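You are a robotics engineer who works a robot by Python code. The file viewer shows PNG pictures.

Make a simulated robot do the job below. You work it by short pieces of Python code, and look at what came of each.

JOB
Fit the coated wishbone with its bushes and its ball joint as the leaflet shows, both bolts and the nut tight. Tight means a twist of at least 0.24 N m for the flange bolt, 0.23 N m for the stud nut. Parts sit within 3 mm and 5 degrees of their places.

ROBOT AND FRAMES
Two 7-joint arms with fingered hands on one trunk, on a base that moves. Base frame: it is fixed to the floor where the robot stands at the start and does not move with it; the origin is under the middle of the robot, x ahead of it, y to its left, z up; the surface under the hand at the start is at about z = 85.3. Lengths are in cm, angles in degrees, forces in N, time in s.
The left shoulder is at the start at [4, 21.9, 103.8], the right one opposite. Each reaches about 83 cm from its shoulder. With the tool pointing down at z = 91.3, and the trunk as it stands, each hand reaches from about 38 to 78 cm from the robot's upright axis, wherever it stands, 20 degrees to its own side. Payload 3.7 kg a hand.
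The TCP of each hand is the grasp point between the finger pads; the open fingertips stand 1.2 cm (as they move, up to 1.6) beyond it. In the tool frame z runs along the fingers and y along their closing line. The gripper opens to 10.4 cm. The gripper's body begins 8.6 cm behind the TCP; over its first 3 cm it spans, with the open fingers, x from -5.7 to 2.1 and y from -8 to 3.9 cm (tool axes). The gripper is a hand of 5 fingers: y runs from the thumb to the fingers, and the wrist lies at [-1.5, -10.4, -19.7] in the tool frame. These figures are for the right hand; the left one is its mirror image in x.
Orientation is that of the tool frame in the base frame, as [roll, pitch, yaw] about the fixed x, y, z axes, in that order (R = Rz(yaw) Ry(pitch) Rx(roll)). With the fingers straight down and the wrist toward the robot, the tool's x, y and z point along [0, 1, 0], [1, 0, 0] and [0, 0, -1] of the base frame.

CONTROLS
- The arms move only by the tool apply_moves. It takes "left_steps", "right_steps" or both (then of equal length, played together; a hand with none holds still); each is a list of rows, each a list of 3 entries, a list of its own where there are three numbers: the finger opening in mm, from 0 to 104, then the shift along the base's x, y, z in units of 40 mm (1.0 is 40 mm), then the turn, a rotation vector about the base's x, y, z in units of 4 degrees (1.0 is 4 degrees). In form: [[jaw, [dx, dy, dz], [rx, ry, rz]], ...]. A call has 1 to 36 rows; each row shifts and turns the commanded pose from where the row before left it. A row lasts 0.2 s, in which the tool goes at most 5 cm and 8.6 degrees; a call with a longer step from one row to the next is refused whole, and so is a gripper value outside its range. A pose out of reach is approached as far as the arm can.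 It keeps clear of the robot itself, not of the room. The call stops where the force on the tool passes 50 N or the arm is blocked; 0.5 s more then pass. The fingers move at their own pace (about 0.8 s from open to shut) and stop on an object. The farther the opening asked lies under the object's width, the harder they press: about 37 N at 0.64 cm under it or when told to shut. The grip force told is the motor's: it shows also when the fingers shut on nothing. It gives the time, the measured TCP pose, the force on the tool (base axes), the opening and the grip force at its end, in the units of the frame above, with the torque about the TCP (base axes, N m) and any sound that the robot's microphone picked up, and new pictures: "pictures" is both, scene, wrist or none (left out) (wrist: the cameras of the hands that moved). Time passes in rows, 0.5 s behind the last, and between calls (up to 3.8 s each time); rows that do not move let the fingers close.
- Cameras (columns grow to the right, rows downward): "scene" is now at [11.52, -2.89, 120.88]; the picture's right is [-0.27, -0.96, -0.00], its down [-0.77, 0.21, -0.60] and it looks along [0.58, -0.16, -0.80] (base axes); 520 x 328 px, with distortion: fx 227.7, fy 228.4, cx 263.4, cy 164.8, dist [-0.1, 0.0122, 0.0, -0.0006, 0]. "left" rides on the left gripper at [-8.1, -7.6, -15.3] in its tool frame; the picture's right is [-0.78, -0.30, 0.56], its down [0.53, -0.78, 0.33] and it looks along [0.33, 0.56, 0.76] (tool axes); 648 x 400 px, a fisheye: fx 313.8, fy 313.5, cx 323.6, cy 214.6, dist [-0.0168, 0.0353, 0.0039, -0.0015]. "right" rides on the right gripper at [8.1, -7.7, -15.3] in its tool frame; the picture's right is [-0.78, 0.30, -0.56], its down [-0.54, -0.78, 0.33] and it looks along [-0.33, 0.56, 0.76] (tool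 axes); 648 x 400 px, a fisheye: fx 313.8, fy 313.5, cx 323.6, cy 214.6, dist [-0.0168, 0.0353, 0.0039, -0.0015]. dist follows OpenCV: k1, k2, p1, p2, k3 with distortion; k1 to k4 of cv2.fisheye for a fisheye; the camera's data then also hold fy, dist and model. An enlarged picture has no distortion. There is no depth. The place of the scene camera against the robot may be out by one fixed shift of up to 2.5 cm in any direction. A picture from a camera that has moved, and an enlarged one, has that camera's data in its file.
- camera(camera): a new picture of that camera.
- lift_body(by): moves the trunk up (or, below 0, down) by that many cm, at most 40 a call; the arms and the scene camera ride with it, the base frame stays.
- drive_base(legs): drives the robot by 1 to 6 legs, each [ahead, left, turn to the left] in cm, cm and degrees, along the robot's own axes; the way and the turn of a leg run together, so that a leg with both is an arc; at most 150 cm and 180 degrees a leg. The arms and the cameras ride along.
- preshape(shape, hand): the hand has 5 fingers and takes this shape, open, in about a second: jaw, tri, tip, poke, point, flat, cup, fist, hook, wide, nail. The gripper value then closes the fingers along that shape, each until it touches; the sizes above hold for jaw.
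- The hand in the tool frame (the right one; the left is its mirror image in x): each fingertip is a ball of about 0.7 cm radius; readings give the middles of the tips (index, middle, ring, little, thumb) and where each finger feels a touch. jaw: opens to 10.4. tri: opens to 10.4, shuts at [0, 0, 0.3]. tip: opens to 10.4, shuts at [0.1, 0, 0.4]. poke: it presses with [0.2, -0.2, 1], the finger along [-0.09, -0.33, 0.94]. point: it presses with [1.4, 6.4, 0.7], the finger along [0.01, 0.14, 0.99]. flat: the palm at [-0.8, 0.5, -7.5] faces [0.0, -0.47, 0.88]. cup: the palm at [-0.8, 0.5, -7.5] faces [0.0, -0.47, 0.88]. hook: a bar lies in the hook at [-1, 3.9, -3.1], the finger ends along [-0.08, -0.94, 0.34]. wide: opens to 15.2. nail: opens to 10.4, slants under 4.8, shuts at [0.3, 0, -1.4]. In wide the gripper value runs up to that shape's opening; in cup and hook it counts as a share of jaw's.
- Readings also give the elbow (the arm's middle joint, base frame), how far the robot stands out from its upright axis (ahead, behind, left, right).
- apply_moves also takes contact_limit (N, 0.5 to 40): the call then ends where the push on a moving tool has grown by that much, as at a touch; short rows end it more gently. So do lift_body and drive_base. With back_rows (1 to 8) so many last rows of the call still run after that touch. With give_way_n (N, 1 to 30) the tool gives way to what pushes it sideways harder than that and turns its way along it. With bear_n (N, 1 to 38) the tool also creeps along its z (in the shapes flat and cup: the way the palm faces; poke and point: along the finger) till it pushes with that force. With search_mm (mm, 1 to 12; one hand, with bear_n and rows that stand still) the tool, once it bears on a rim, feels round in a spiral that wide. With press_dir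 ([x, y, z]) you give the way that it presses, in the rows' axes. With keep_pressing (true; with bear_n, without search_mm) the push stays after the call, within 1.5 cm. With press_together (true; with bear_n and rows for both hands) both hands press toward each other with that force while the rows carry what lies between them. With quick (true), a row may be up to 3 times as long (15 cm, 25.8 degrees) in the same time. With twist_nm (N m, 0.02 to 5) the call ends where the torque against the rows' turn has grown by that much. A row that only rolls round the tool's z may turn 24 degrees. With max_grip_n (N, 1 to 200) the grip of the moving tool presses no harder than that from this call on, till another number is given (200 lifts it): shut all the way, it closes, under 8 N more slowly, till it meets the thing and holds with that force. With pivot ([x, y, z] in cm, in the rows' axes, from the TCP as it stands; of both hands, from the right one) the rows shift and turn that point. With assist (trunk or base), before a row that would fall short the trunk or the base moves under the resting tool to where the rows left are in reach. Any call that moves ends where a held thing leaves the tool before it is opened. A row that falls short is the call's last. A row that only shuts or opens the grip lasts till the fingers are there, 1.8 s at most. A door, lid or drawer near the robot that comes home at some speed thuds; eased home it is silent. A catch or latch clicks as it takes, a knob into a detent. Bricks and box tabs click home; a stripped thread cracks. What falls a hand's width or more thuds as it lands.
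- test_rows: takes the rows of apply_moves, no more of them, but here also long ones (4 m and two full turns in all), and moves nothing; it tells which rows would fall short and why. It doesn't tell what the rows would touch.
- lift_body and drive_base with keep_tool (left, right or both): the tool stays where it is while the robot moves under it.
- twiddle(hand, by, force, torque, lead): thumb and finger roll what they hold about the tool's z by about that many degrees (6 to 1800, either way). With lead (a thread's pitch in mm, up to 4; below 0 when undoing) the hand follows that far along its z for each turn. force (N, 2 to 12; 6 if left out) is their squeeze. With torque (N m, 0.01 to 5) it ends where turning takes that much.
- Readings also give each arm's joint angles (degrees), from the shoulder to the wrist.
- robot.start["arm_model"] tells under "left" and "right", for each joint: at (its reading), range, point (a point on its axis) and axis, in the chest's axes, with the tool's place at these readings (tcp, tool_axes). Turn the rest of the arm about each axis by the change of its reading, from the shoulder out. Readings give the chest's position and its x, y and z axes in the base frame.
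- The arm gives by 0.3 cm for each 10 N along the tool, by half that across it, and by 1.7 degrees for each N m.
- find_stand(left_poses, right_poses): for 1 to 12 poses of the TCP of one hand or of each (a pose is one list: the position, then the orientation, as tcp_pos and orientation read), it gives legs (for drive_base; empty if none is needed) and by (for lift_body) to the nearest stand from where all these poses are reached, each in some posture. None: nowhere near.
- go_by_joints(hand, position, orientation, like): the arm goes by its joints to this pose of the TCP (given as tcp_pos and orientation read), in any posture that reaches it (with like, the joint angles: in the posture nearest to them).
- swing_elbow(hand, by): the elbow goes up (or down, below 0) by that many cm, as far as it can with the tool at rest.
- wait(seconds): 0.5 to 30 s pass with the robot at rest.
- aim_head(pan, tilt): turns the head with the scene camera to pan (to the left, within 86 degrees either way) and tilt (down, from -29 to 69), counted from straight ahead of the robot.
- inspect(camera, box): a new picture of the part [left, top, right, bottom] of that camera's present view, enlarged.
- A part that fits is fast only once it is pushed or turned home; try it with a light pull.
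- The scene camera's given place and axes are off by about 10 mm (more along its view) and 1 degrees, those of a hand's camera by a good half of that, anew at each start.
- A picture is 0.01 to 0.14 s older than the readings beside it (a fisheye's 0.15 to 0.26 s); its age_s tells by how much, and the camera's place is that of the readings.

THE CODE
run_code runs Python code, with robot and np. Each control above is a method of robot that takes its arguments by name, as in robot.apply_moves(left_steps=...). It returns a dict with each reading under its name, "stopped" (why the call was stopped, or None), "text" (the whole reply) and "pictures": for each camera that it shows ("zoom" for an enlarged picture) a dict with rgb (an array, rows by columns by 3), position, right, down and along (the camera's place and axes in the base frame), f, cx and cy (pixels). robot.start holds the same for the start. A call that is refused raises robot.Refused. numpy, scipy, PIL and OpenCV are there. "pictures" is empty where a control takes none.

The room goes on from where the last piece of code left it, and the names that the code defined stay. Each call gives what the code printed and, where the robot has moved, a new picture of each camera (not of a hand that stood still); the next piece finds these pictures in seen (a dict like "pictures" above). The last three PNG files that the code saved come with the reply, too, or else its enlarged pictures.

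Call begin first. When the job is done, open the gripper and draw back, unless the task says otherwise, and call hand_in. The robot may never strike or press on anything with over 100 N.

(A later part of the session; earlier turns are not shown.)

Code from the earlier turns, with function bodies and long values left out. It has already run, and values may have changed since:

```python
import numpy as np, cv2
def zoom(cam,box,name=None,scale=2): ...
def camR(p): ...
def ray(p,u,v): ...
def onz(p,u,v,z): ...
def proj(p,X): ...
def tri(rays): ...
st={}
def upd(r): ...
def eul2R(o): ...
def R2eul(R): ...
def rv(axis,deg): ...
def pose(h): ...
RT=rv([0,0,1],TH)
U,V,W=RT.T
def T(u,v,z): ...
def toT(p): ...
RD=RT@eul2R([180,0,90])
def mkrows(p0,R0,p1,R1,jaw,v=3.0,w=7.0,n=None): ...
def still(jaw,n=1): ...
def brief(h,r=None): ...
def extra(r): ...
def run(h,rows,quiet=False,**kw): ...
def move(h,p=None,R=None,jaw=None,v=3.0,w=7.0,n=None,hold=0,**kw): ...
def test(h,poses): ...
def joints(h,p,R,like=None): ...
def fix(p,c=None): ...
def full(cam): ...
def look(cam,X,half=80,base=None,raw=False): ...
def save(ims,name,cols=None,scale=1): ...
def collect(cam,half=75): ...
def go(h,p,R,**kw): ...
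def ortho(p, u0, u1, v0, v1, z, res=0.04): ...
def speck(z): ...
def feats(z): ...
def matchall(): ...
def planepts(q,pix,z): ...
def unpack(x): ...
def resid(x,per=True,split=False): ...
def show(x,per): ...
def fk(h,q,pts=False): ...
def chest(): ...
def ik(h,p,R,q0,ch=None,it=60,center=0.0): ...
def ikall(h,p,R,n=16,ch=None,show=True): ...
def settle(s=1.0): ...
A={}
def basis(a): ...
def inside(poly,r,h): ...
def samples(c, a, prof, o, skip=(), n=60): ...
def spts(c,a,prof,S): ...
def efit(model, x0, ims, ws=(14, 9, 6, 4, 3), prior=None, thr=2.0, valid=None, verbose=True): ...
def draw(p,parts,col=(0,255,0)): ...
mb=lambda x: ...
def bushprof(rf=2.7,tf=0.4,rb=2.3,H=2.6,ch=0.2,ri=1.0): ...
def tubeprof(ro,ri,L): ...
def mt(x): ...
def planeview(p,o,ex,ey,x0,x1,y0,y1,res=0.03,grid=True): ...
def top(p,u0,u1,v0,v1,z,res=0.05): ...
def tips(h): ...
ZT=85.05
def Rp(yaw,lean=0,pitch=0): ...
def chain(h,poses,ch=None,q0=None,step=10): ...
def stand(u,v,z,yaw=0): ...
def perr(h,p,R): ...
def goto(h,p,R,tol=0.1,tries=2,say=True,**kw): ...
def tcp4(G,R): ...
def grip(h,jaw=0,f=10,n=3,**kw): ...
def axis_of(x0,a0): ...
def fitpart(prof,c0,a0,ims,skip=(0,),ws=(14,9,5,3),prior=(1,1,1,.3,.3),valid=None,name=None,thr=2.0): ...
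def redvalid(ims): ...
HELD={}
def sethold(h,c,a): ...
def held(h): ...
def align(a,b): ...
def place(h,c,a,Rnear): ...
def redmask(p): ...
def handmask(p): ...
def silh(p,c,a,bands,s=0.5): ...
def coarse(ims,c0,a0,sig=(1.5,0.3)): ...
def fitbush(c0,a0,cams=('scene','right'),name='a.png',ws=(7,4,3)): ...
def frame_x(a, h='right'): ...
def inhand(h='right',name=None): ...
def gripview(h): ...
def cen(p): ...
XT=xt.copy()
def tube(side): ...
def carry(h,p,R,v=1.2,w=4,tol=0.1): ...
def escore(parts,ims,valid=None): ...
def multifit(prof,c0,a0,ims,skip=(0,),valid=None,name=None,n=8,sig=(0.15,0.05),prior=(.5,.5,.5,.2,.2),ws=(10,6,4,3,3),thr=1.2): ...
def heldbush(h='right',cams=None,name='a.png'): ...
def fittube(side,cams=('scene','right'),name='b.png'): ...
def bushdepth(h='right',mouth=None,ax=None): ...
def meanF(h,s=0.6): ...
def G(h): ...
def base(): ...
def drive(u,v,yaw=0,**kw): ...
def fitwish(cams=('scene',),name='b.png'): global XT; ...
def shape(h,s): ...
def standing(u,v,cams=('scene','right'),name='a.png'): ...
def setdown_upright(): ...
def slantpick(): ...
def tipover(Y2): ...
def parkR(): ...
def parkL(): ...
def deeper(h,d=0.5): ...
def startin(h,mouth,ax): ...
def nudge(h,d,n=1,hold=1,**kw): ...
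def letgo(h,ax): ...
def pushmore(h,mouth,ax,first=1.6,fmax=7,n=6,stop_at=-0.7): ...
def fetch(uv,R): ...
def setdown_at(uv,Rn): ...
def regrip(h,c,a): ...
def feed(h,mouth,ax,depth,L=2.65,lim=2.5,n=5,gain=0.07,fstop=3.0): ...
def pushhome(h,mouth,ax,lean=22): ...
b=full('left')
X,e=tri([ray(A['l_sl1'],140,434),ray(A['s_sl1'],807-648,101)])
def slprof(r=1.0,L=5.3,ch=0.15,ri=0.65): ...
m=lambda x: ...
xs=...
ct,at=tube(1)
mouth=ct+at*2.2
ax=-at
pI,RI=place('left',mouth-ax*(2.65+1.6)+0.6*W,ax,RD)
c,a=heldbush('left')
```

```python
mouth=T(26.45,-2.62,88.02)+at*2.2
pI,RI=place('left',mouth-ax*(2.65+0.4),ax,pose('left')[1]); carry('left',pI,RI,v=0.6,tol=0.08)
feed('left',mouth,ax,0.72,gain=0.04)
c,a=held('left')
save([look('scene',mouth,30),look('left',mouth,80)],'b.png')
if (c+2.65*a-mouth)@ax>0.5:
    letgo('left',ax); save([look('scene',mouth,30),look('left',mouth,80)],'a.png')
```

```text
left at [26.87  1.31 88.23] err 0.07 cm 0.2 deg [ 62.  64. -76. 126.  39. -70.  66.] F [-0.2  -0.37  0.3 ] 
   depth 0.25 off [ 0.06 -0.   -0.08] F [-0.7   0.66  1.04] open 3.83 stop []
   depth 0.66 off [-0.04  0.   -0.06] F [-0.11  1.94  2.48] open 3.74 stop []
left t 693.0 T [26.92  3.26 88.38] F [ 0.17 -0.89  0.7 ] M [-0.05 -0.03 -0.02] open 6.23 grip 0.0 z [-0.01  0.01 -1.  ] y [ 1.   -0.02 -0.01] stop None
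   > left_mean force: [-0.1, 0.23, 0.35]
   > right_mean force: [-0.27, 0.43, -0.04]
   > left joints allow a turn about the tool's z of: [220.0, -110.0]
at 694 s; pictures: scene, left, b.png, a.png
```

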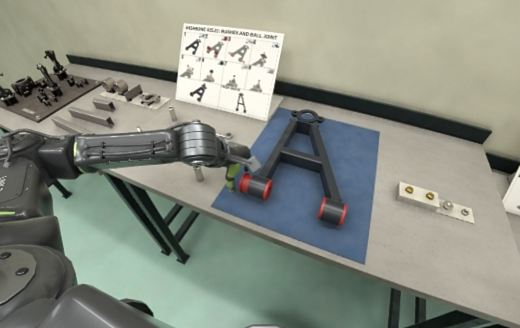

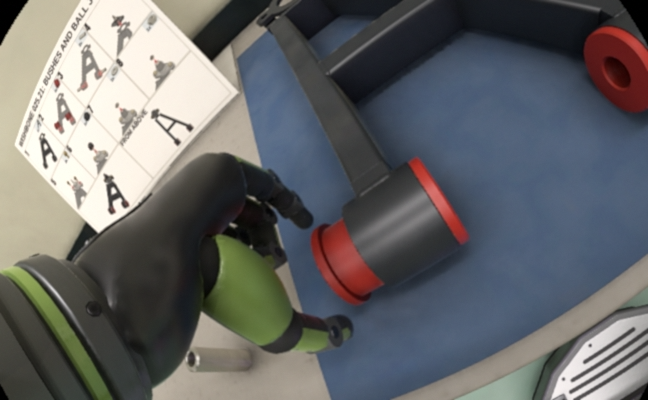

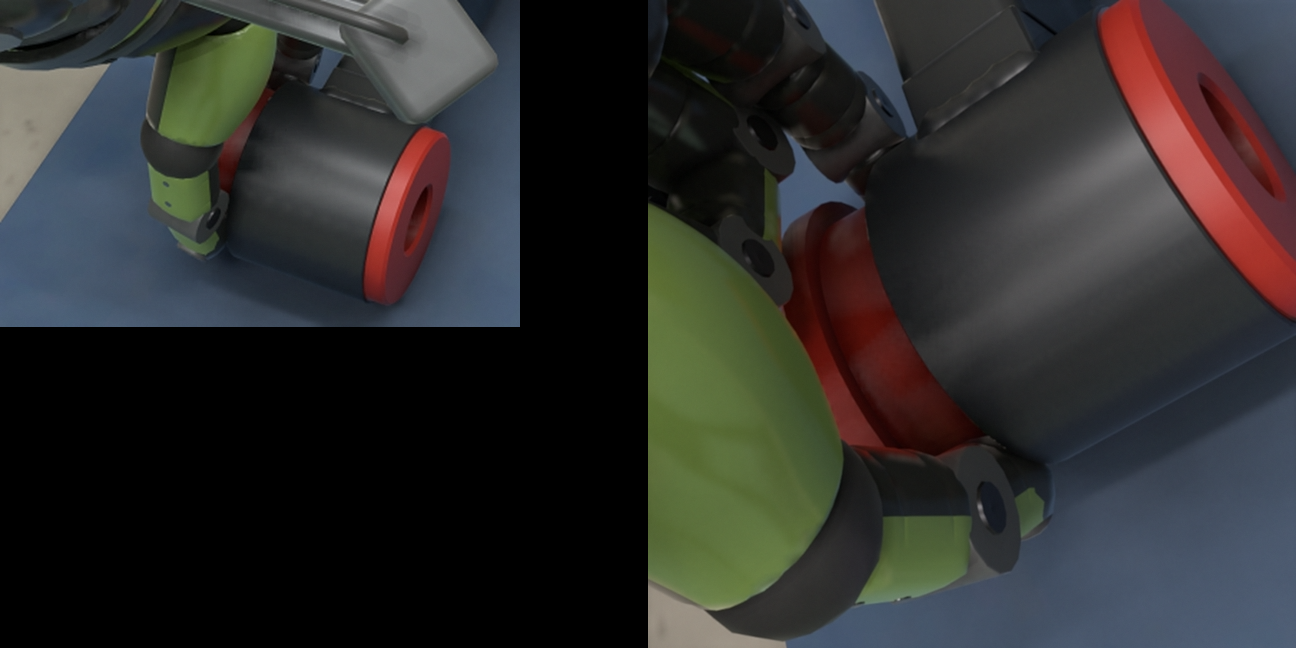

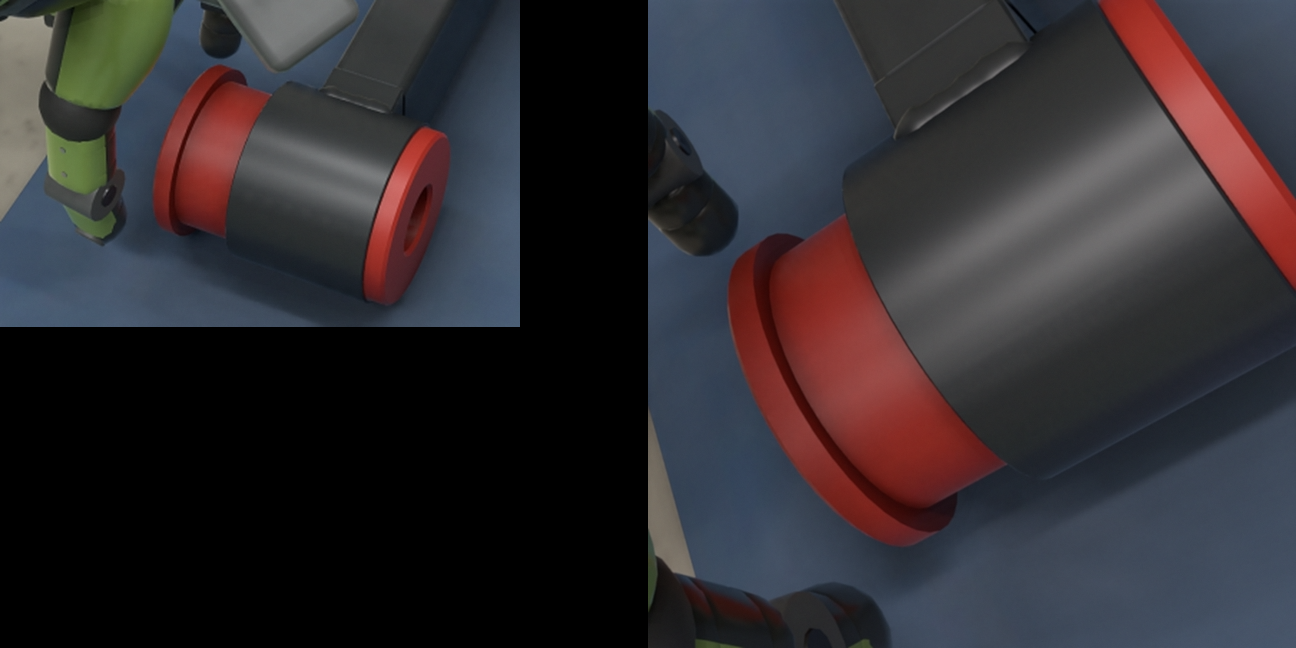

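```python
mouth[2]=88.1
pushhome('left',mouth,ax)
```

```text
left at [26.48  3.43 88.44] err 0.07 cm 0.2 deg [ 55.  78. -73. 120.  58. -38.  58.] F [0.07 0.44 0.7 ] 
G from mouth -3.06 F [-0.17  1.14  0.67] stopped in row 7 (le []
G from mouth -2.87 F [-0.05  0.27 -0.02] stopped in row 4 (le []
G from mouth -1.32 F [-0.42  0.39  0.06] None []
G from mouth -1.26 F [-0.26  1.98 -0.41] stopped in row 4 (le []
G from mouth -1.29 F [-0.06  3.47  0.39] stopped in row 4 (le ['heard: snap']
at 709 s; pictures: scene, left, a.png
```

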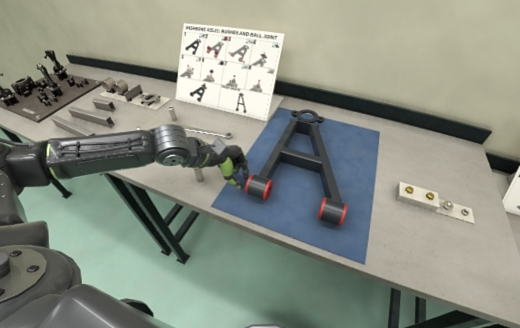

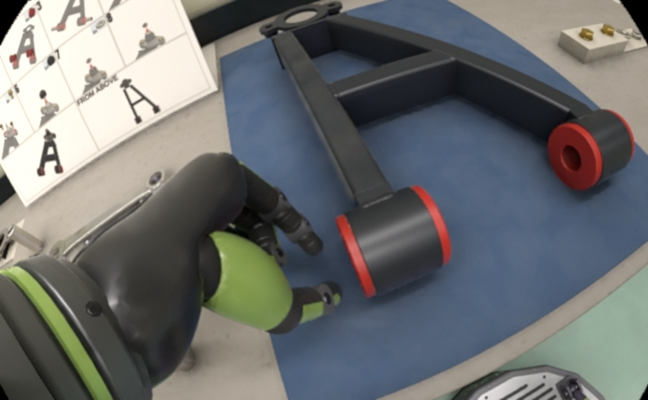

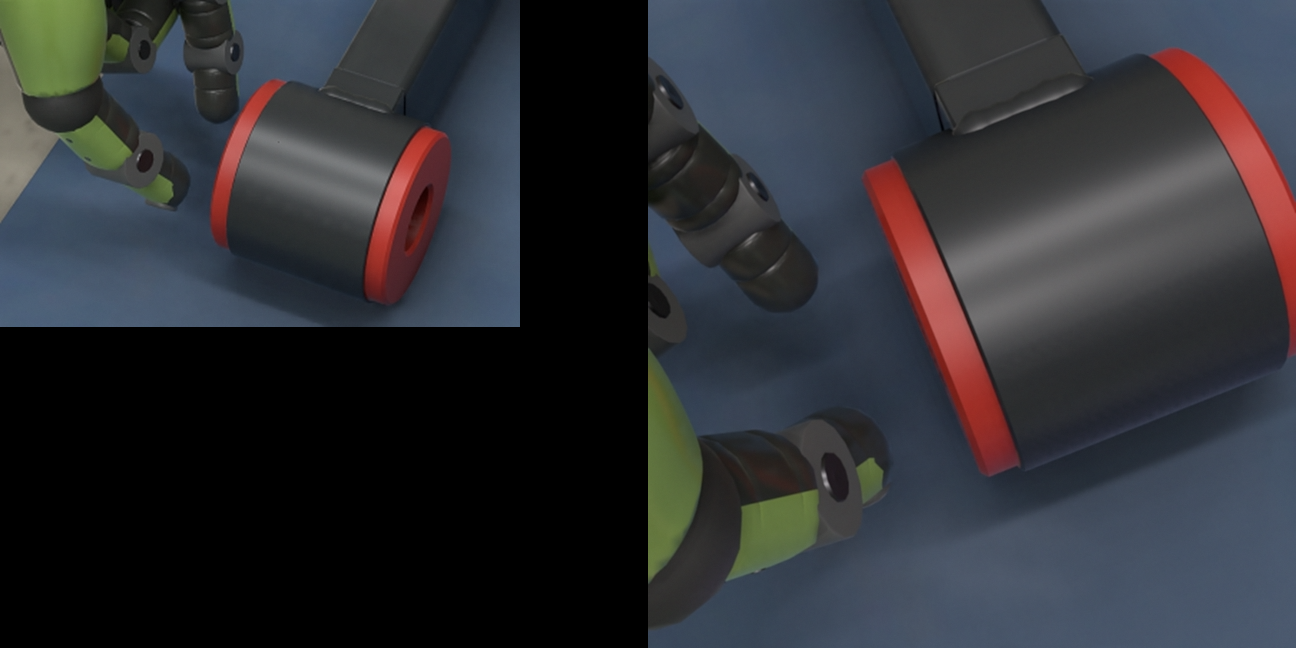

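```python
goto('left',pose('left')[0]+14*W,RD,tries=0)
goto('left',T(22,0,108),RD,tries=0)
goto('right',T(18,-55,108),RD,tries=0)
drive(-20,-6)
shape('left','tri')
SL1=np.array([24.61,14.9])
RH=Rp(-90,88)
print(toT(pose('left')[0]))
seq=[(T(22,15,102),Rp(-45,20)),(T(20,15,100),Rp(-90,60)),(T(20,15,95),RH),(T(20,15,89),RH),(T(24.3,15,89),RH),(T(24.3,15,95),RH),(T(24.3,12,93),Rp(-45,30)),(T(26,6,88.4),RD),(T(26,3,88.4),RD)]
test('left',seq); chain('left',seq)
```

```text
left at [ 26.62   2.31 102.23] err 0.16 cm 0.2 deg [ 77.  66. -64. 129.  62. -86.  59.] F [ 0.09 -0.29  0.1 ] 
left at [ 21.87  -0.08 107.91] err 0.18 cm 0.4 deg [ 85.  63. -58. 135.  73. -97.  65.] F [-0.27 -0.5  -0.8 ] 
right at [ 17.84 -54.61 108.15] err 0.45 cm 0.2 deg [104.  91. -76. 137.  83. -83.  47.] F [-0.48  0.9  -0.1 ] 
base (array([-20.23,  -5.6 ]), -0.3000000000000007) None
[ 19.38  16.09 107.91]
left hand would fall short: row 2, 3, 4 (row 2: joint 4 at its end (1 is at the shoulder); short by 1.5 cm and 31.0 degrees; another posture of the arm reaches the last pose; with assist the robot looks for a place from which the rows are in reach)
left fingertips at the last pose, as now bent (base frame): [[31.1, -7.2, 88.1], [31.3, -5.5, 88.0], [25.8, -2.1, 93.9], [26.0, -1.0, 94.6], [20.2, -3.1, 88.2]]
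   [ 82.  67. -72. 135.  65. -72.  18.] err 0.0 margin 9 (8) elbow [ -2.  45. 116.] wrist [ 11.  19. 121.]
   [ 61.  91. -78. 144.  33. -19. -24.] err 1.7 margin 0 (0) elbow [-14.  48. 117.] wrist [  4.  26. 111.]
   [ 42.  83. -93. 134. -86. -38.  51.] err 0.0 margin 10 (0) elbow [-12.  47. 113.] wrist [ 0. 25. 97.]
   [ 33.  76. -91. 124. -95. -42.  55.] err 0.0 margin 20 (14) elbow [-10.  46. 109.] wrist [ 0. 25. 91.]
   [ 36.  72. -87. 119. -93. -37.  58.] err 0.0 margin 25 (25) elbow [ -9.  46. 108.] wrist [ 5. 25. 91.]
   [ 37.  78. -81. 129. -83. -31.  52.] err 0.0 margin 15 (15) elbow [-10.  47. 111.] wrist [ 5. 25. 97.]
   [ 57.  55. -68. 134.  31. -77.  21.] err 0.0 margin 10 (3) elbow [  1.  41. 107.] wrist [ 11.  13. 111.]
   [ 55.  39. -67. 121.  31. -90.  70.] err 0.0 margin 23 (12) elbow [  6.  35. 103.] wrist [ 16.   8. 108.]
   [ 57.  34. -71. 119.  30. -92.  73.] err 0.0 margin 23 (23) elbow [  7.  32. 103.] wrist [ 16.   5. 108.]
at 717 s; pictures: scene, right, left
```

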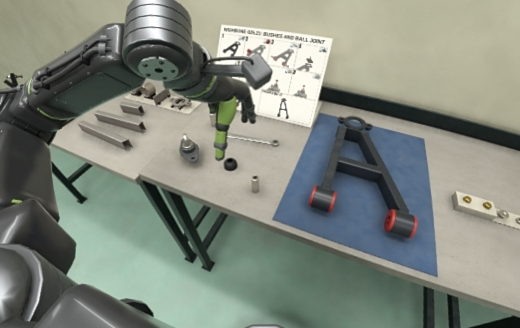

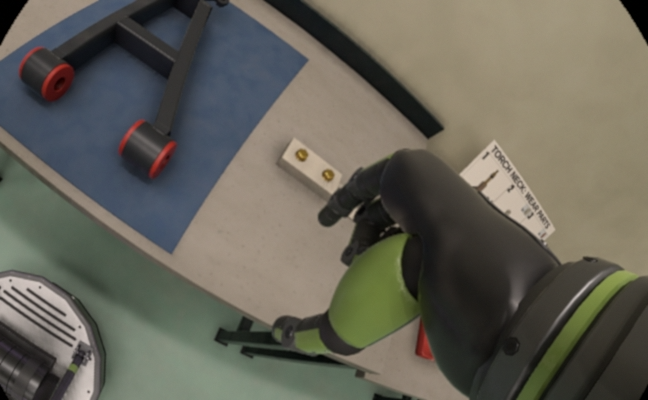

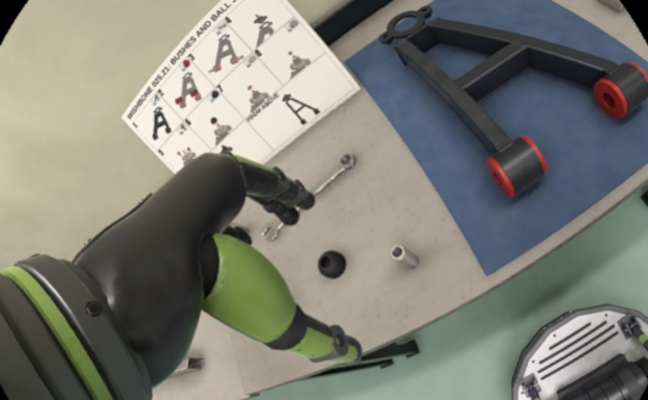

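```python
drive(-30,-6)
seq=[(T(20,15,102),Rp(-40,20)),(T(20,15,98),Rp(-75,60)),(T(20,15,95),Rp(-80,88)),(T(20,15,89),Rp(-80,88)),(T(24.3,15,89),Rp(-80,88)),(T(24.3,15,94),Rp(-80,88)),(T(24.3,12,93),Rp(-45,30)),(T(26,6,88.4),RD),(T(26,3,88.4),RD)]
test('left',seq); chain('left',seq)
```

```text
base (array([-29.46,  -6.17]), 0.3999999999999986) None
every row is in reach
left fingertips at the last pose, as now bent (base frame): [[31.1, -7.4, 88.1], [31.6, -5.7, 88.0], [25.7, -2.2, 93.9], [25.9, -1.1, 94.6], [20.0, -3.1, 88.2]]
   [ 84.  58. -74. 119.  63. -71.  16.] err 0.0 margin 25 (11) elbow [ -7.  42. 116.] wrist [  9.  18. 121.]
   [ 63.  71. -79. 132.  18. -38.  -6.] err 0.0 margin 12 (12) elbow [-15.  45. 112.] wrist [  2.  21. 109.]
   [ 29.  68. -65. 124. -57. -31.  26.] err 0.0 margin 20 (13) elbow [-18.  44. 106.] wrist [-1. 22. 97.]
   [ 22.  62. -64. 115. -74. -31.  38.] err 0.0 margin 29 (24) elbow [-19.  43. 102.] wrist [-1. 22. 91.]
   [ 27.  58. -63. 108. -73. -26.  39.] err 0.0 margin 36 (36) elbow [-16.  41. 101.] wrist [ 3. 22. 91.]
   [ 31.  62. -62. 115. -57. -26.  26.] err 0.0 margin 29 (29) elbow [-16.  43. 103.] wrist [ 3. 22. 96.]
   [ 61.  47. -66. 113.  37. -69.   9.] err 0.0 margin 31 (22) elbow [ -5.  38. 107.] wrist [ 11.  13. 111.]
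   [ 57.  31. -62.  99.  33. -81.  56.] err 0.0 margin 34 (33) elbow [ -2.  31. 103.] wrist [ 16.   8. 108.]
   [ 59.  27. -65.  97.  32. -83.  59.] err 0.0 margin 32 (32) elbow [ -0.  29. 103.] wrist [ 16.   5. 108.]
at 719 s; pictures: scene, right, left
```

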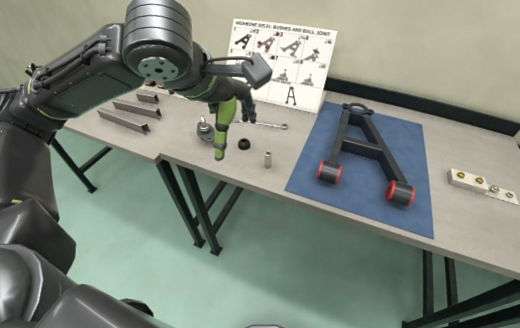

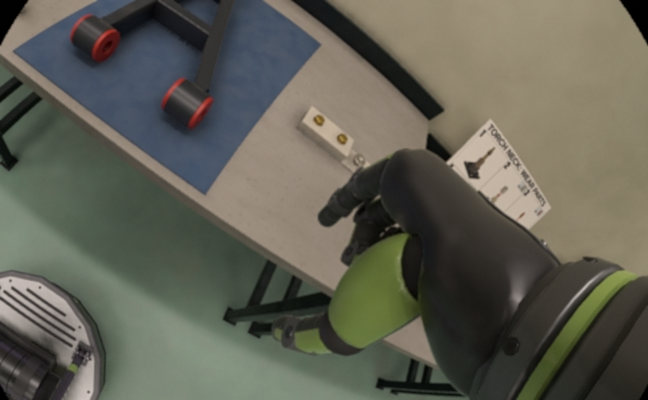

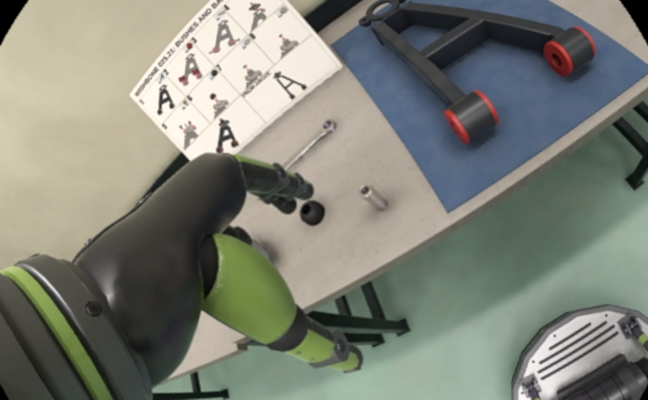

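```python
RH=Rp(-80,88); zt=RH[:,2]
goto('left',T(19,15,102),Rp(-40,20),jaw=40,tries=0)
goto('left',T(19,15,98),Rp(-75,60),tries=0)
goto('left',T(19,14,95),RH,tries=0)
pS=T(*SL1,88.85)
goto('left',pS-4.5*zt+2*W,RH,tries=0)
goto('left',pS-4.5*zt,RH,v=0.5,contact_limit=4)
upd(robot.aim_head(pan=18,tilt=38)); settle(0.8)
SLP=slprof(0.98,5.4,0.13,0.63)
ims=[look('scene',T(*SL1,88),30),look('left',T(*SL1,88),80)]
c,a=multifit(SLP,T(*SL1,ZT),W,ims,skip=(0,1),name='a.png',n=5,sig=(0.1,0),prior=(1,1,1,1e-4,1e-4)); print(toT(c)); print(tips('left')@RT)
```

```text
left at [ 19.    14.94 101.98] err 0.06 cm 0.3 deg [ 77.  58. -66. 122.  61. -75.  15.] F [0.61 0.4  0.9 ] 
left at [18.86 14.9  97.85] err 0.23 cm 0.7 deg [ 59.  73. -74. 134.  18. -38.  -7.] F [-0.29 -0.4   0.5 ] 
left at [18.96 14.06 95.03] err 0.08 cm 0.6 deg [ 30.  67. -67. 126. -56. -34.  24.] F [ 0.62 -0.65  0.5 ] 
left at [20.33 14.19 91.16] err 0.23 cm 0.5 deg [ 27.  63. -66. 118. -66. -31.  32.] F [ 0.57 -0.14  0.4 ] 
left at [20.04 14.24 88.97] err 0.19 cm 0.5 deg [ 24.  62. -66. 116. -71. -32.  36.] F [ 0.2  -0.67 -0.4 ] 
   scores [np.float32(11.44), np.float32(11.26), np.float32(10.74), np.float32(10.16), np.float32(10.14)] best [-0.13 -0.08  0.2  -0.   -0.  ]
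[24.51 14.79 85.25]
[[20.86 11.58 88.06]
 [20.93 11.61 89.89]
 [14.48 13.92 91.66]
 [13.91 14.07 92.97]
 [19.87 17.07 88.98]]
at 732 s; pictures: scene, left, a.png
```

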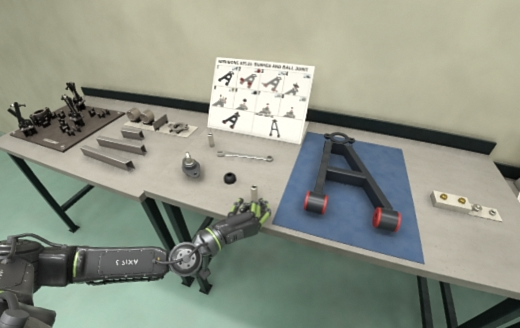

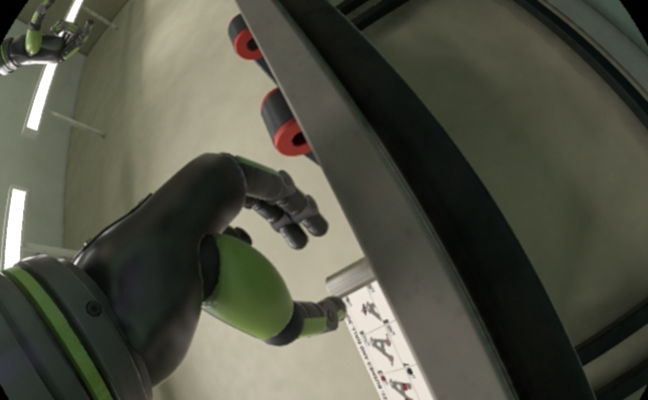

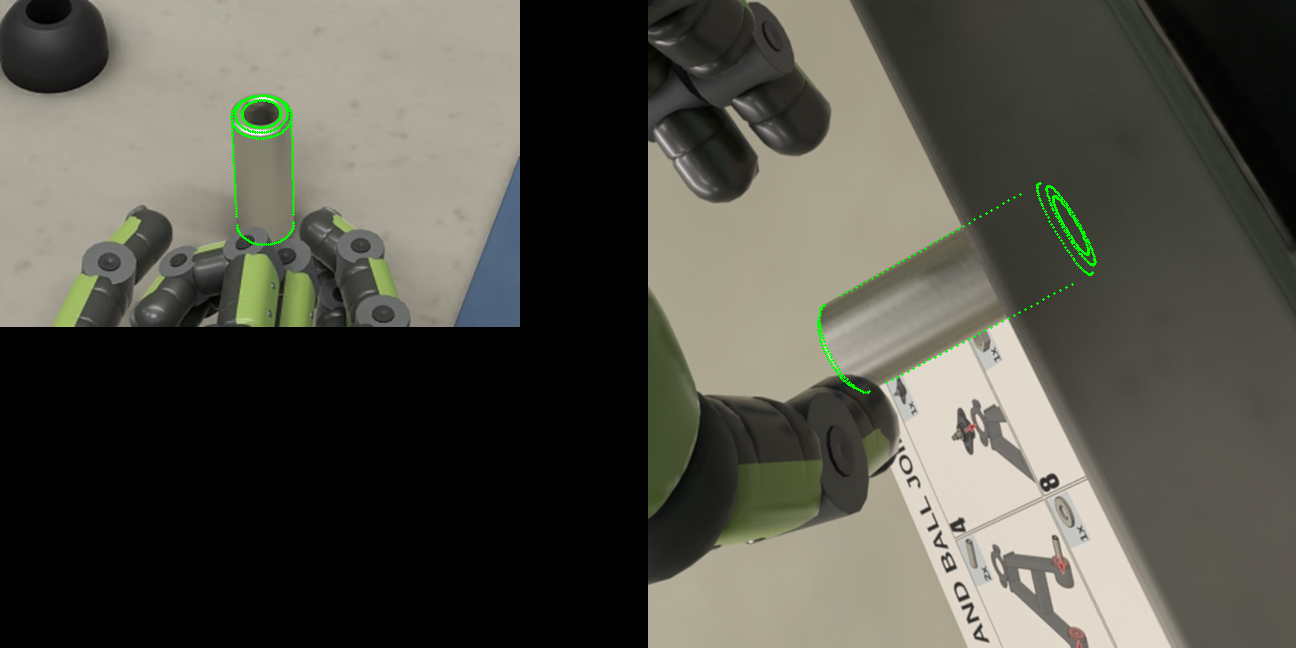

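```python
SL1=np.array([24.55,14.83])
pS=T(*SL1,88.85)-0.15*zt
goto('left',pS-1.5*zt,RH,v=0.8,contact_limit=3)
goto('left',pS,RH,v=0.4,contact_limit=3,tol=0.08,jaw=34); settle(0.6)
ims=[look('scene',T(*SL1,88),30),look('left',T(*SL1,88),80)]
c,a=multifit(SLP,T(*SL1,ZT),W,ims,skip=(0,1),name='a.png',n=4,sig=(0.1,0),prior=(1,1,1,1e-4,1e-4)); p,R=pose('left'); print(toT(c),R.T@(c-p),st['left_fingertips'])
```

```text
left at [22.98 14.61 88.96] err 0.10 cm 0.1 deg [ 28.  59. -66. 110. -73. -29.  39.] F [-0.36  0.83 -0.2 ] 
left at [24.41 14.81 88.82] err 0.04 cm 0.4 deg [ 29.  58. -66. 107. -75. -28.  41.] F [ 0.13  0.25 -0.1 ] 
   scores [np.float32(10.82), np.float32(10.8), np.float32(9.56), np.float32(9.27)] best [ 0.05 -0.01  0.21 -0.    0.  ]
[24.6  14.84 85.26] [-3.56  0.    0.3 ] [[-0.89, 2.41, 0.42], [0.9, 2.41, 0.39], [2.45, -0.66, -5.64], [3.65, -0.82, -6.17], [0.0, -2.59, 0.26]]
at 739 s; pictures: scene, left, a.png
```

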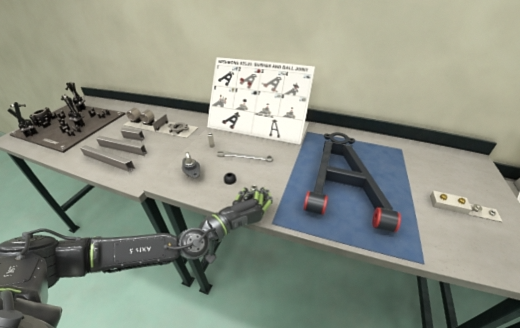

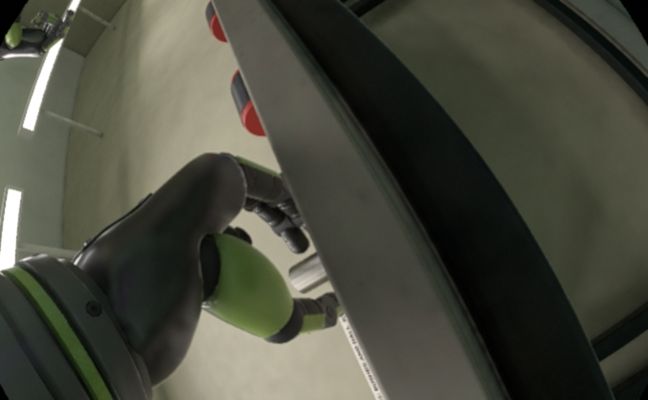

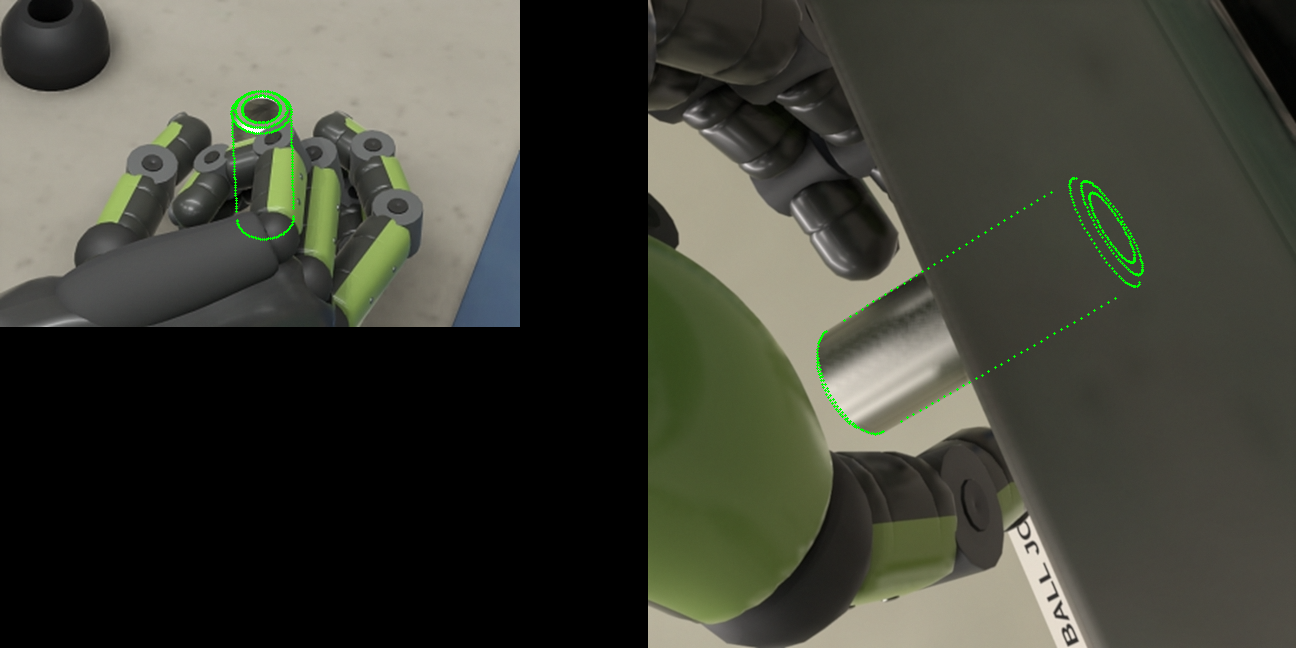

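```python
nudge('left',0.12*zt+0.05*V,quiet=True)
grip('left',0,6,n=4); sethold('left',T(*SL1,ZT+0.08),W)
r=nudge('left',1.0*W,n=2,hold=2); settle(1.5); print(st['left_opening'],st['left_fingertips'])
def heldpart(h,prof,mid,cams=None,skip=(),name='a.png',hs=28,hh=80,valid=None,**kw):
    c,a=held(h); ims=[look(cm,c+mid*a,hs if cm=='scene' else hh) for cm in (cams or('scene',h))]; ims=[i for i in ims if i is not None]
    c,a=multifit(prof,c,a,ims,skip=skip,name=name,valid=valid(ims) if valid else None,**kw); sethold(h,c,a); print('part',toT(c),toT(a).round(3),'in tool',HELD[h][0],HELD[h][1].round(3)); return c,a
save([look('scene',T(*SL1,88),30),look('left',T(*SL1,89),80)],'a.png')
```

```text
left t 741.8 T [24.43 14.9  88.82] F [-0.01 -0.32  0.8 ] M [-0.02  0.02  0.02] open 1.43 grip 6.1 z [ 0.98  0.17 -0.03] y [ 0.17 -0.98  0.  ] stop None
   > left_mean force: [-0.12, -0.26, 0.15]
   > left_touch: [[-0.87, 0.82, 0.45], [0.8, 0.81, 0.18], -, -, [0.0, -1.08, 0.29]]
   > right_mean force: [-0.15, -0.1, -0.19]
   > left joints allow a turn about the tool's z of: [180.0, -190.0]
   tips [-0.98, 1.23, 0.56] [-0.03, -1.71, 0.35]
left t 742.8 T [24.57 15.13 89.75] F [ 1.07 -0.09 -2.2 ] M [ 0.04 -0.03 -0.02] open 1.18 grip 5.9 z [ 0.98  0.17 -0.03] y [ 0.17 -0.99  0.  ] stop None
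   > left_mean force: [0.19, -0.15, -0.93]
   > left_touch: [[-0.82, 0.73, 0.41], [0.93, 0.77, 0.3], -, -, [0.0, -1.3, 0.47]]
   > right_mean force: [0.02, 0.07, 0.24]
   > left joints allow a turn about the tool's z of: [180.0, -200.0]
1.19 [[-0.88, 1.21, 0.46], [0.9, 1.37, 0.4], [2.44, -0.51, -6.59], [3.72, -0.64, -7.04], [0.03, -1.86, 0.33]]
at 744 s; pictures: scene, left, a.png
```

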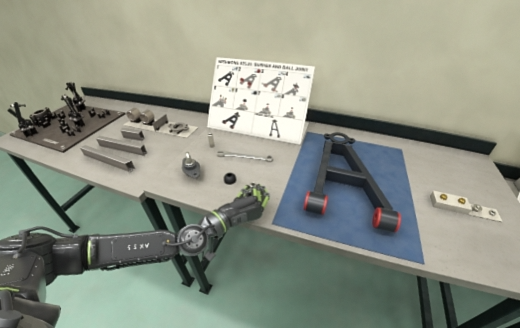

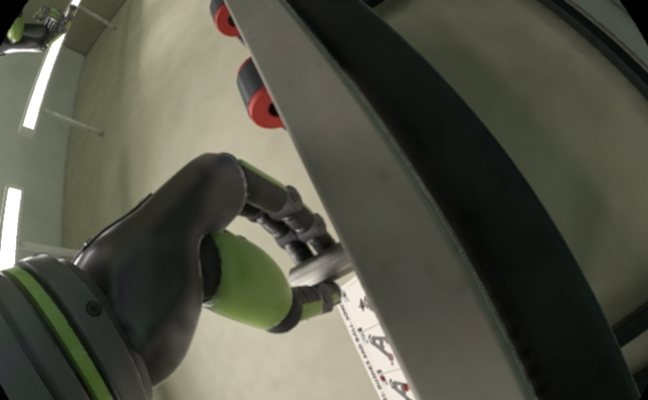

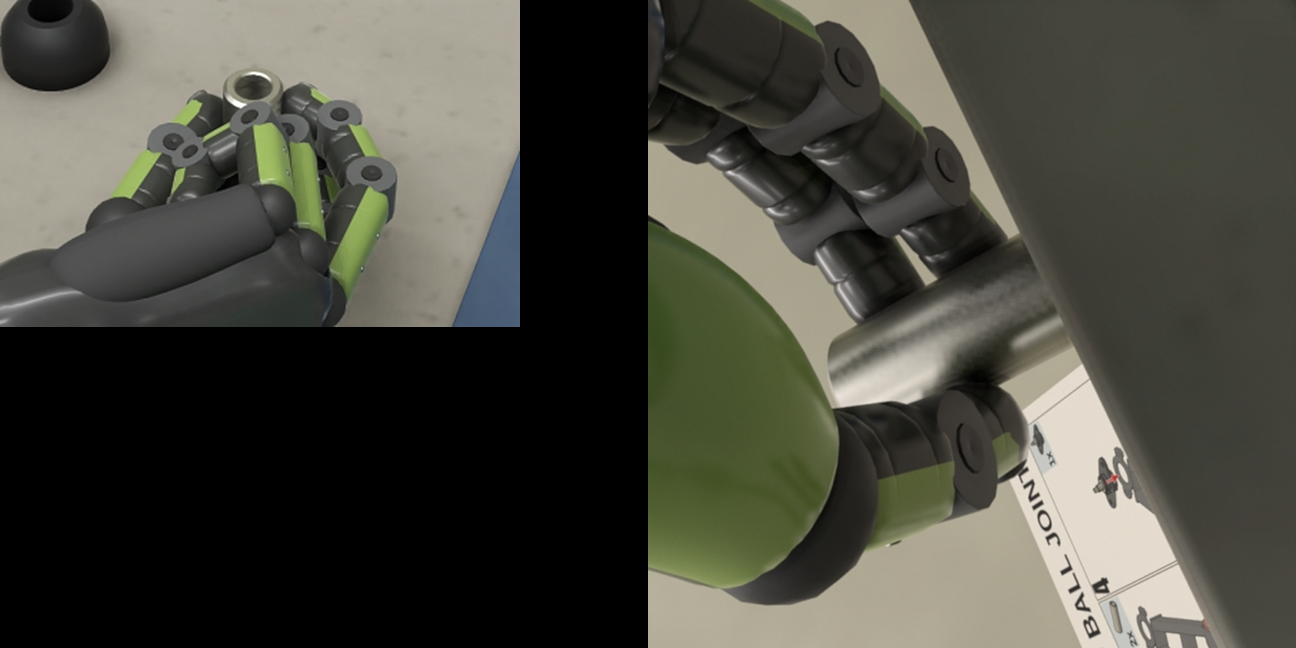

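```python
HELD['left']=(HELD['left'][0]+np.array([0,-0.25,0.05]),HELD['left'][1])
for yw,ln,uv,z in [(-80,68,(24.8,14.8),90.3),(-75,45,(25,14),90.3),(-55,22,(25.5,13),89.8),(-25,5,(26,11),89.3)]:
    r=move('left',T(*uv,z),Rp(yw,ln),v=1.2,w=5,quiet=True,hold=1); print(yw,ln,st['left_opening'],st['left_fingertips'][0],st['left_fingertips'][1],st['left_fingertips'][4],np.round(st['left_joint angles']),r['stopped'])
    if r['stopped']: raise RuntimeError
settle(0.7)
c,a=heldpart('left',SLP,2.7,sig=(0.15,0.05))
```

```text
-80 68 1.19 [-0.88, 1.21, 0.46] [0.9, 1.37, 0.4] [0.03, -1.86, 0.33] [ 53.  64. -82. 114. -18. -23.  13.] None
-75 45 1.19 [-0.88, 1.21, 0.46] [0.9, 1.37, 0.4] [0.03, -1.86, 0.33] [  84.   60. -106.  112.   34.  -25.   -3.] None
-55 22 1.08 [-0.92, 1.16, 0.42] [0.9, 1.37, 0.4] [-0.02, -1.83, 0.35] [  89.   52. -105.  103.   60.  -38.    4.] None
-25 5 1.23 [-0.92, 1.16, 0.42] [0.9, 1.37, 0.4] [-0.1, -1.69, 0.36] [ 86.  46. -99.  99.  58. -50.  39.] None
   scores [np.float32(9.12), np.float32(9.08), np.float32(8.91), np.float32(8.62), np.float32(8.56), np.float32(8.14), np.float32(8.0), np.float32(7.79)] best [ 0.03 -0.13 -0.42  0.06 -0.03]
part [24.45  7.56 88.36] [0.44 0.9  0.06] in tool [-3.8  -0.04  0.67] [1.   0.03 0.04]
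at 752 s; pictures: scene, left, a.png
```

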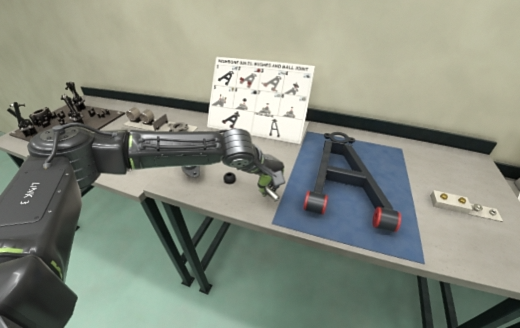

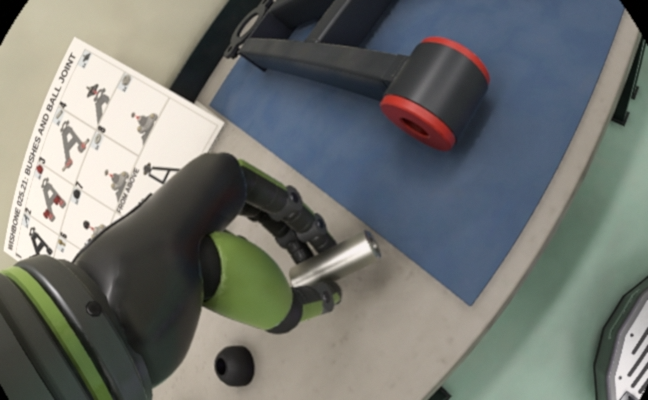

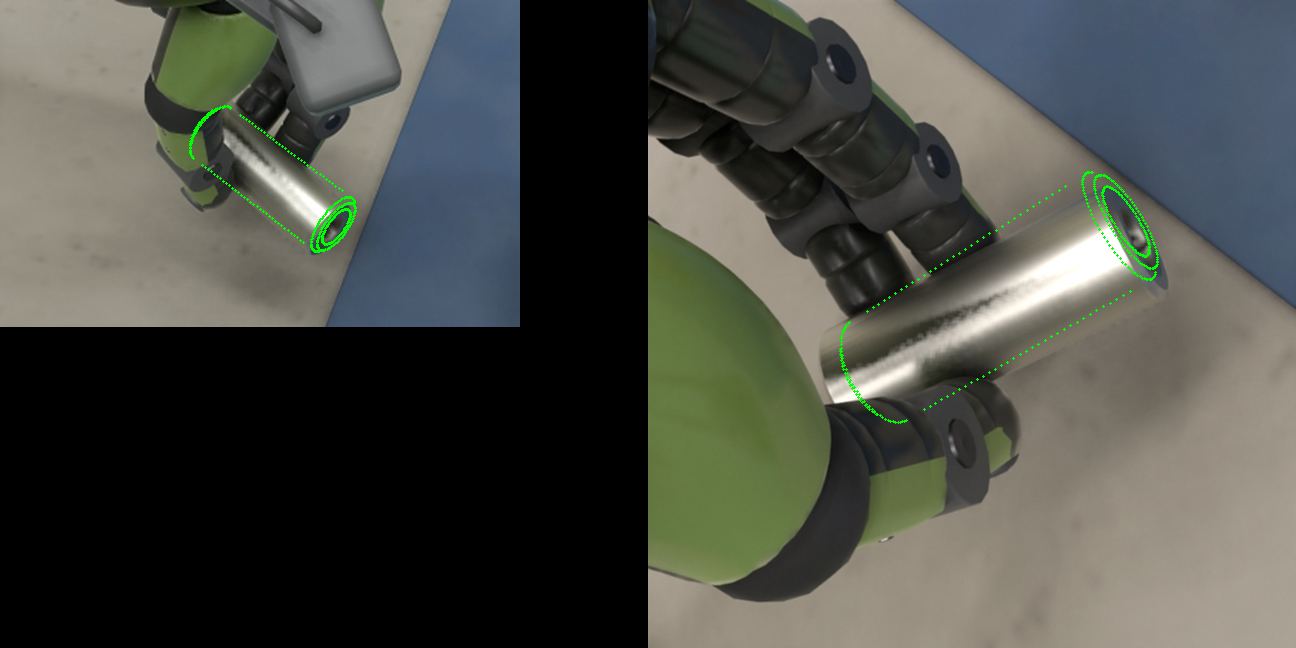

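```python
HELD['left']=(np.array([-3.75,-0.35,0.4]),np.array([1.,0.03,-0.03]))
ct,at=tube(1); ct=T(26.45,-2.65,88.08); mouth=ct+at*2.7; ax=-at
pI,RI=place('left',mouth-ax*2.0+0.3*W,-ax,RD)
carry('left',pI,RI); upd(robot.aim_head(pan=10,tilt=38)); settle(0.8)
c,a=held('left')
ims=[look('scene',c,24),look('left',c+a,70),look('right',c,40)]
save(ims,'a.png')
```

```text
left at [26.74  5.76 88.7 ] err 0.10 cm 0.3 deg [ 83.  36. -96.  98.  47. -65.  75.] F [-0.77  0.81 -0.5 ]
at 757 s; pictures: scene, left, a.png
```

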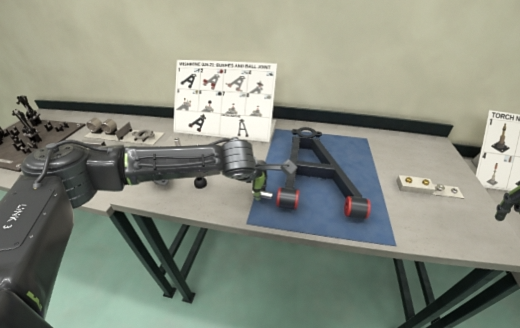

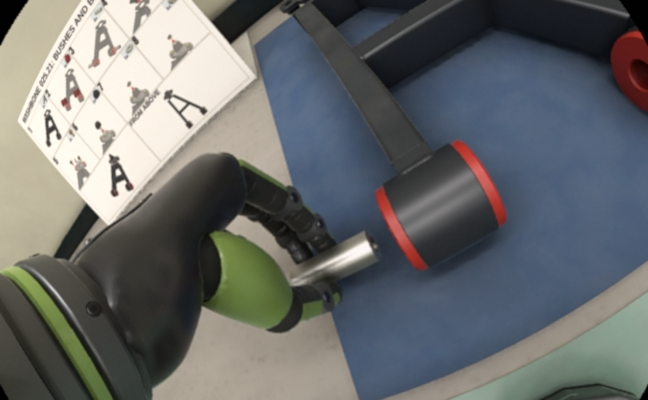

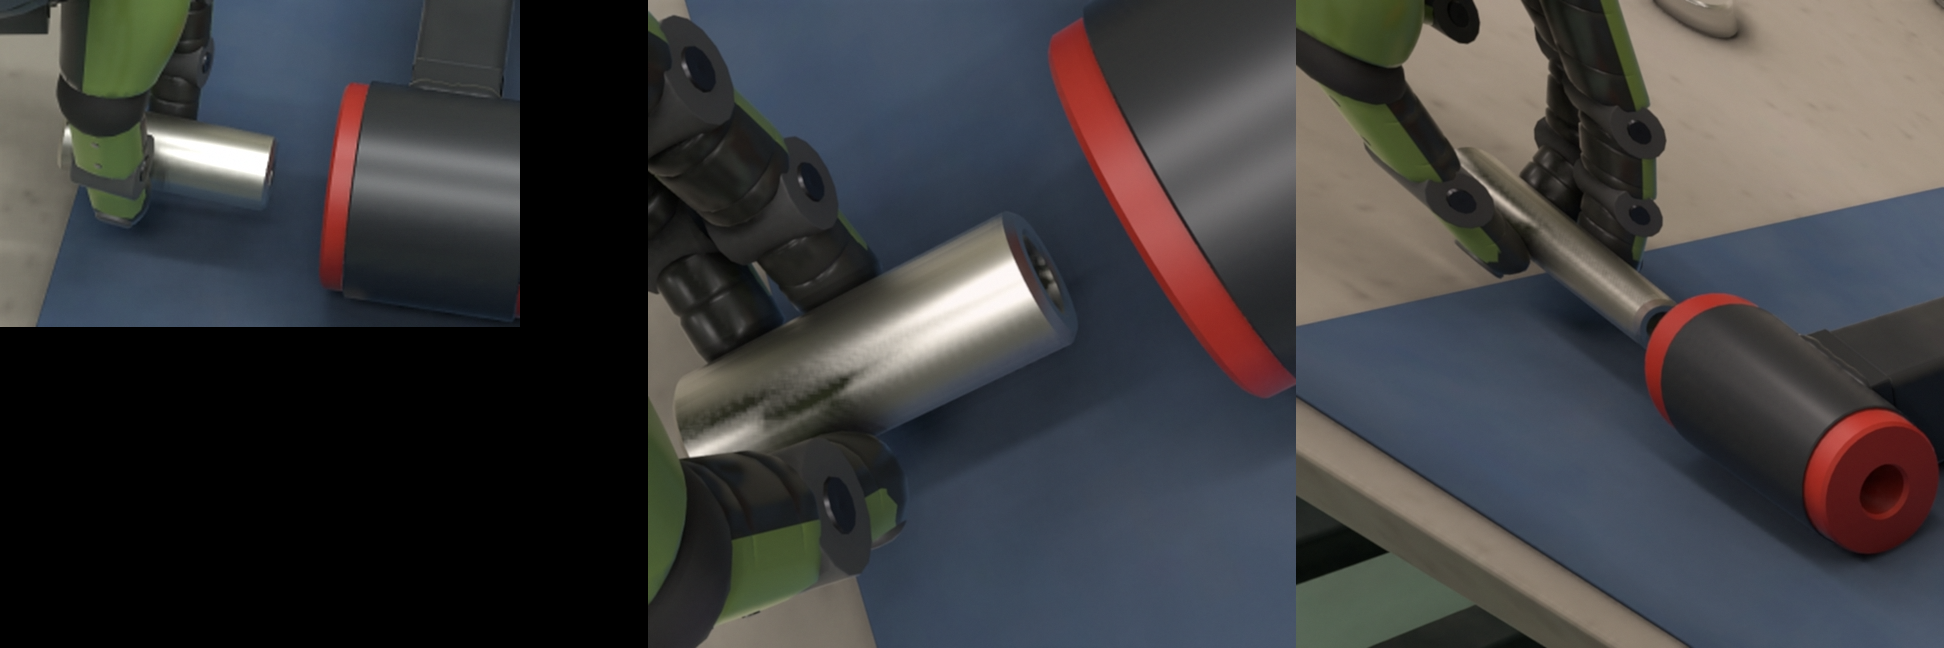

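```python
TBP=[(1.03,-2.6),(1.13,-2.7),(2.58,-2.7),(2.7,-2.58),(2.7,-2.2),(2.76,-2.2),(2.76,2.2),(2.7,2.2),(2.7,2.58),(2.58,2.7),(1.13,2.7),(1.03,2.6)]
def both(h,side,cams,c0=None,a0=None,name='a.png',ct=None):
    c,a=held(h) if c0 is None else (c0,a0)
    ct=tube(side)[0] if ct is None else ct; at=tube(side)[1]; mid=(ct+c+2*a)/2
    ims=[]
    for cm in cams:
        b=full(cm); d=np.linalg.norm(mid-b['position']); ims.append(look(cm,mid,int(max(24,b['f']*7.5/d)),b))
    ims=[i for i in ims if i is not None]
    val=lambda k,X,u: ~((np.abs((X-ct)@at)<1.3)&((X-ct)@U>1.2))
    ct2,at2=multifit(TBP,ct,at,ims,skip=(2,4,7,9,'s3'),valid=val,thr=1.5,sig=(0.08,0),prior=(1,1,1,1e-4,1e-4),n=4,ws=(8,5,3,3))
    c,a=multifit(SLP,c,a,ims,skip=(),sig=(0.08,0.03),n=8,ws=(7,5,3,3),thr=2)
    save([draw(i,[(ct2,at2,TBP,()),(c,a,SLP,())]) for i in ims],name)
    sethold(h,c,a); d=c-ct2; print('tube',toT(ct2),'sleeve nose',toT(c),'axis',toT(a).round(3),'off axis',toT(d-(d@at)*at),'gap',abs(d@at)-2.7,'in tool',HELD[h][0],HELD[h][1].round(3))
    return ct2,c,a
Xn,e=tri([ray(ims[0],270,172),ray(ims[1],1043-648,277),ray(ims[2],1660-1296,322)]); print(toT(Xn),e)
Xb,e=tri([ray(ims[0],62,145),ray(ims[1],712-648,428),ray(ims[2],1463-1296,166)]); print(toT(Xb),e)
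a0=(Xb-Xn)/np.linalg.norm(Xb-Xn)
XT[:4]=[26.28,-12.15,88.1,-0.95]
ct2,c,a=both('left',1,('scene','left','right'),Xn,a0)
```

```text
[26.19  1.77 88.55] [0.058064556001879375, 0.06701557024205881, 0.043649182411657876]
[26.49  7.38 88.57] [0.30376881366505293, 0.29088837173725485, 0.27140130447193217]
   scores [np.float32(8.87), np.float32(8.85), np.float32(8.85), np.float32(8.84)] best [-0.15 -0.01  0.09 -0.    0.  ]
   scores [np.float32(10.18), np.float32(10.14), np.float32(10.14), np.float32(10.12), np.float32(10.1), np.float32(9.96), np.float32(9.88), np.float32(9.85)] best [ 0.19  0.05 -0.33 -0.05 -0.01]
tube [26.3  -2.74 88.19] sleeve nose [26.35  1.87 88.22] axis [0.06 1.   0.05] off axis [-0.02  0.    0.03] gap 1.908417774985888 in tool [-3.88 -0.44  0.62] [ 0.99  0.08 -0.08]
at 757 s; pictures: a.png
```

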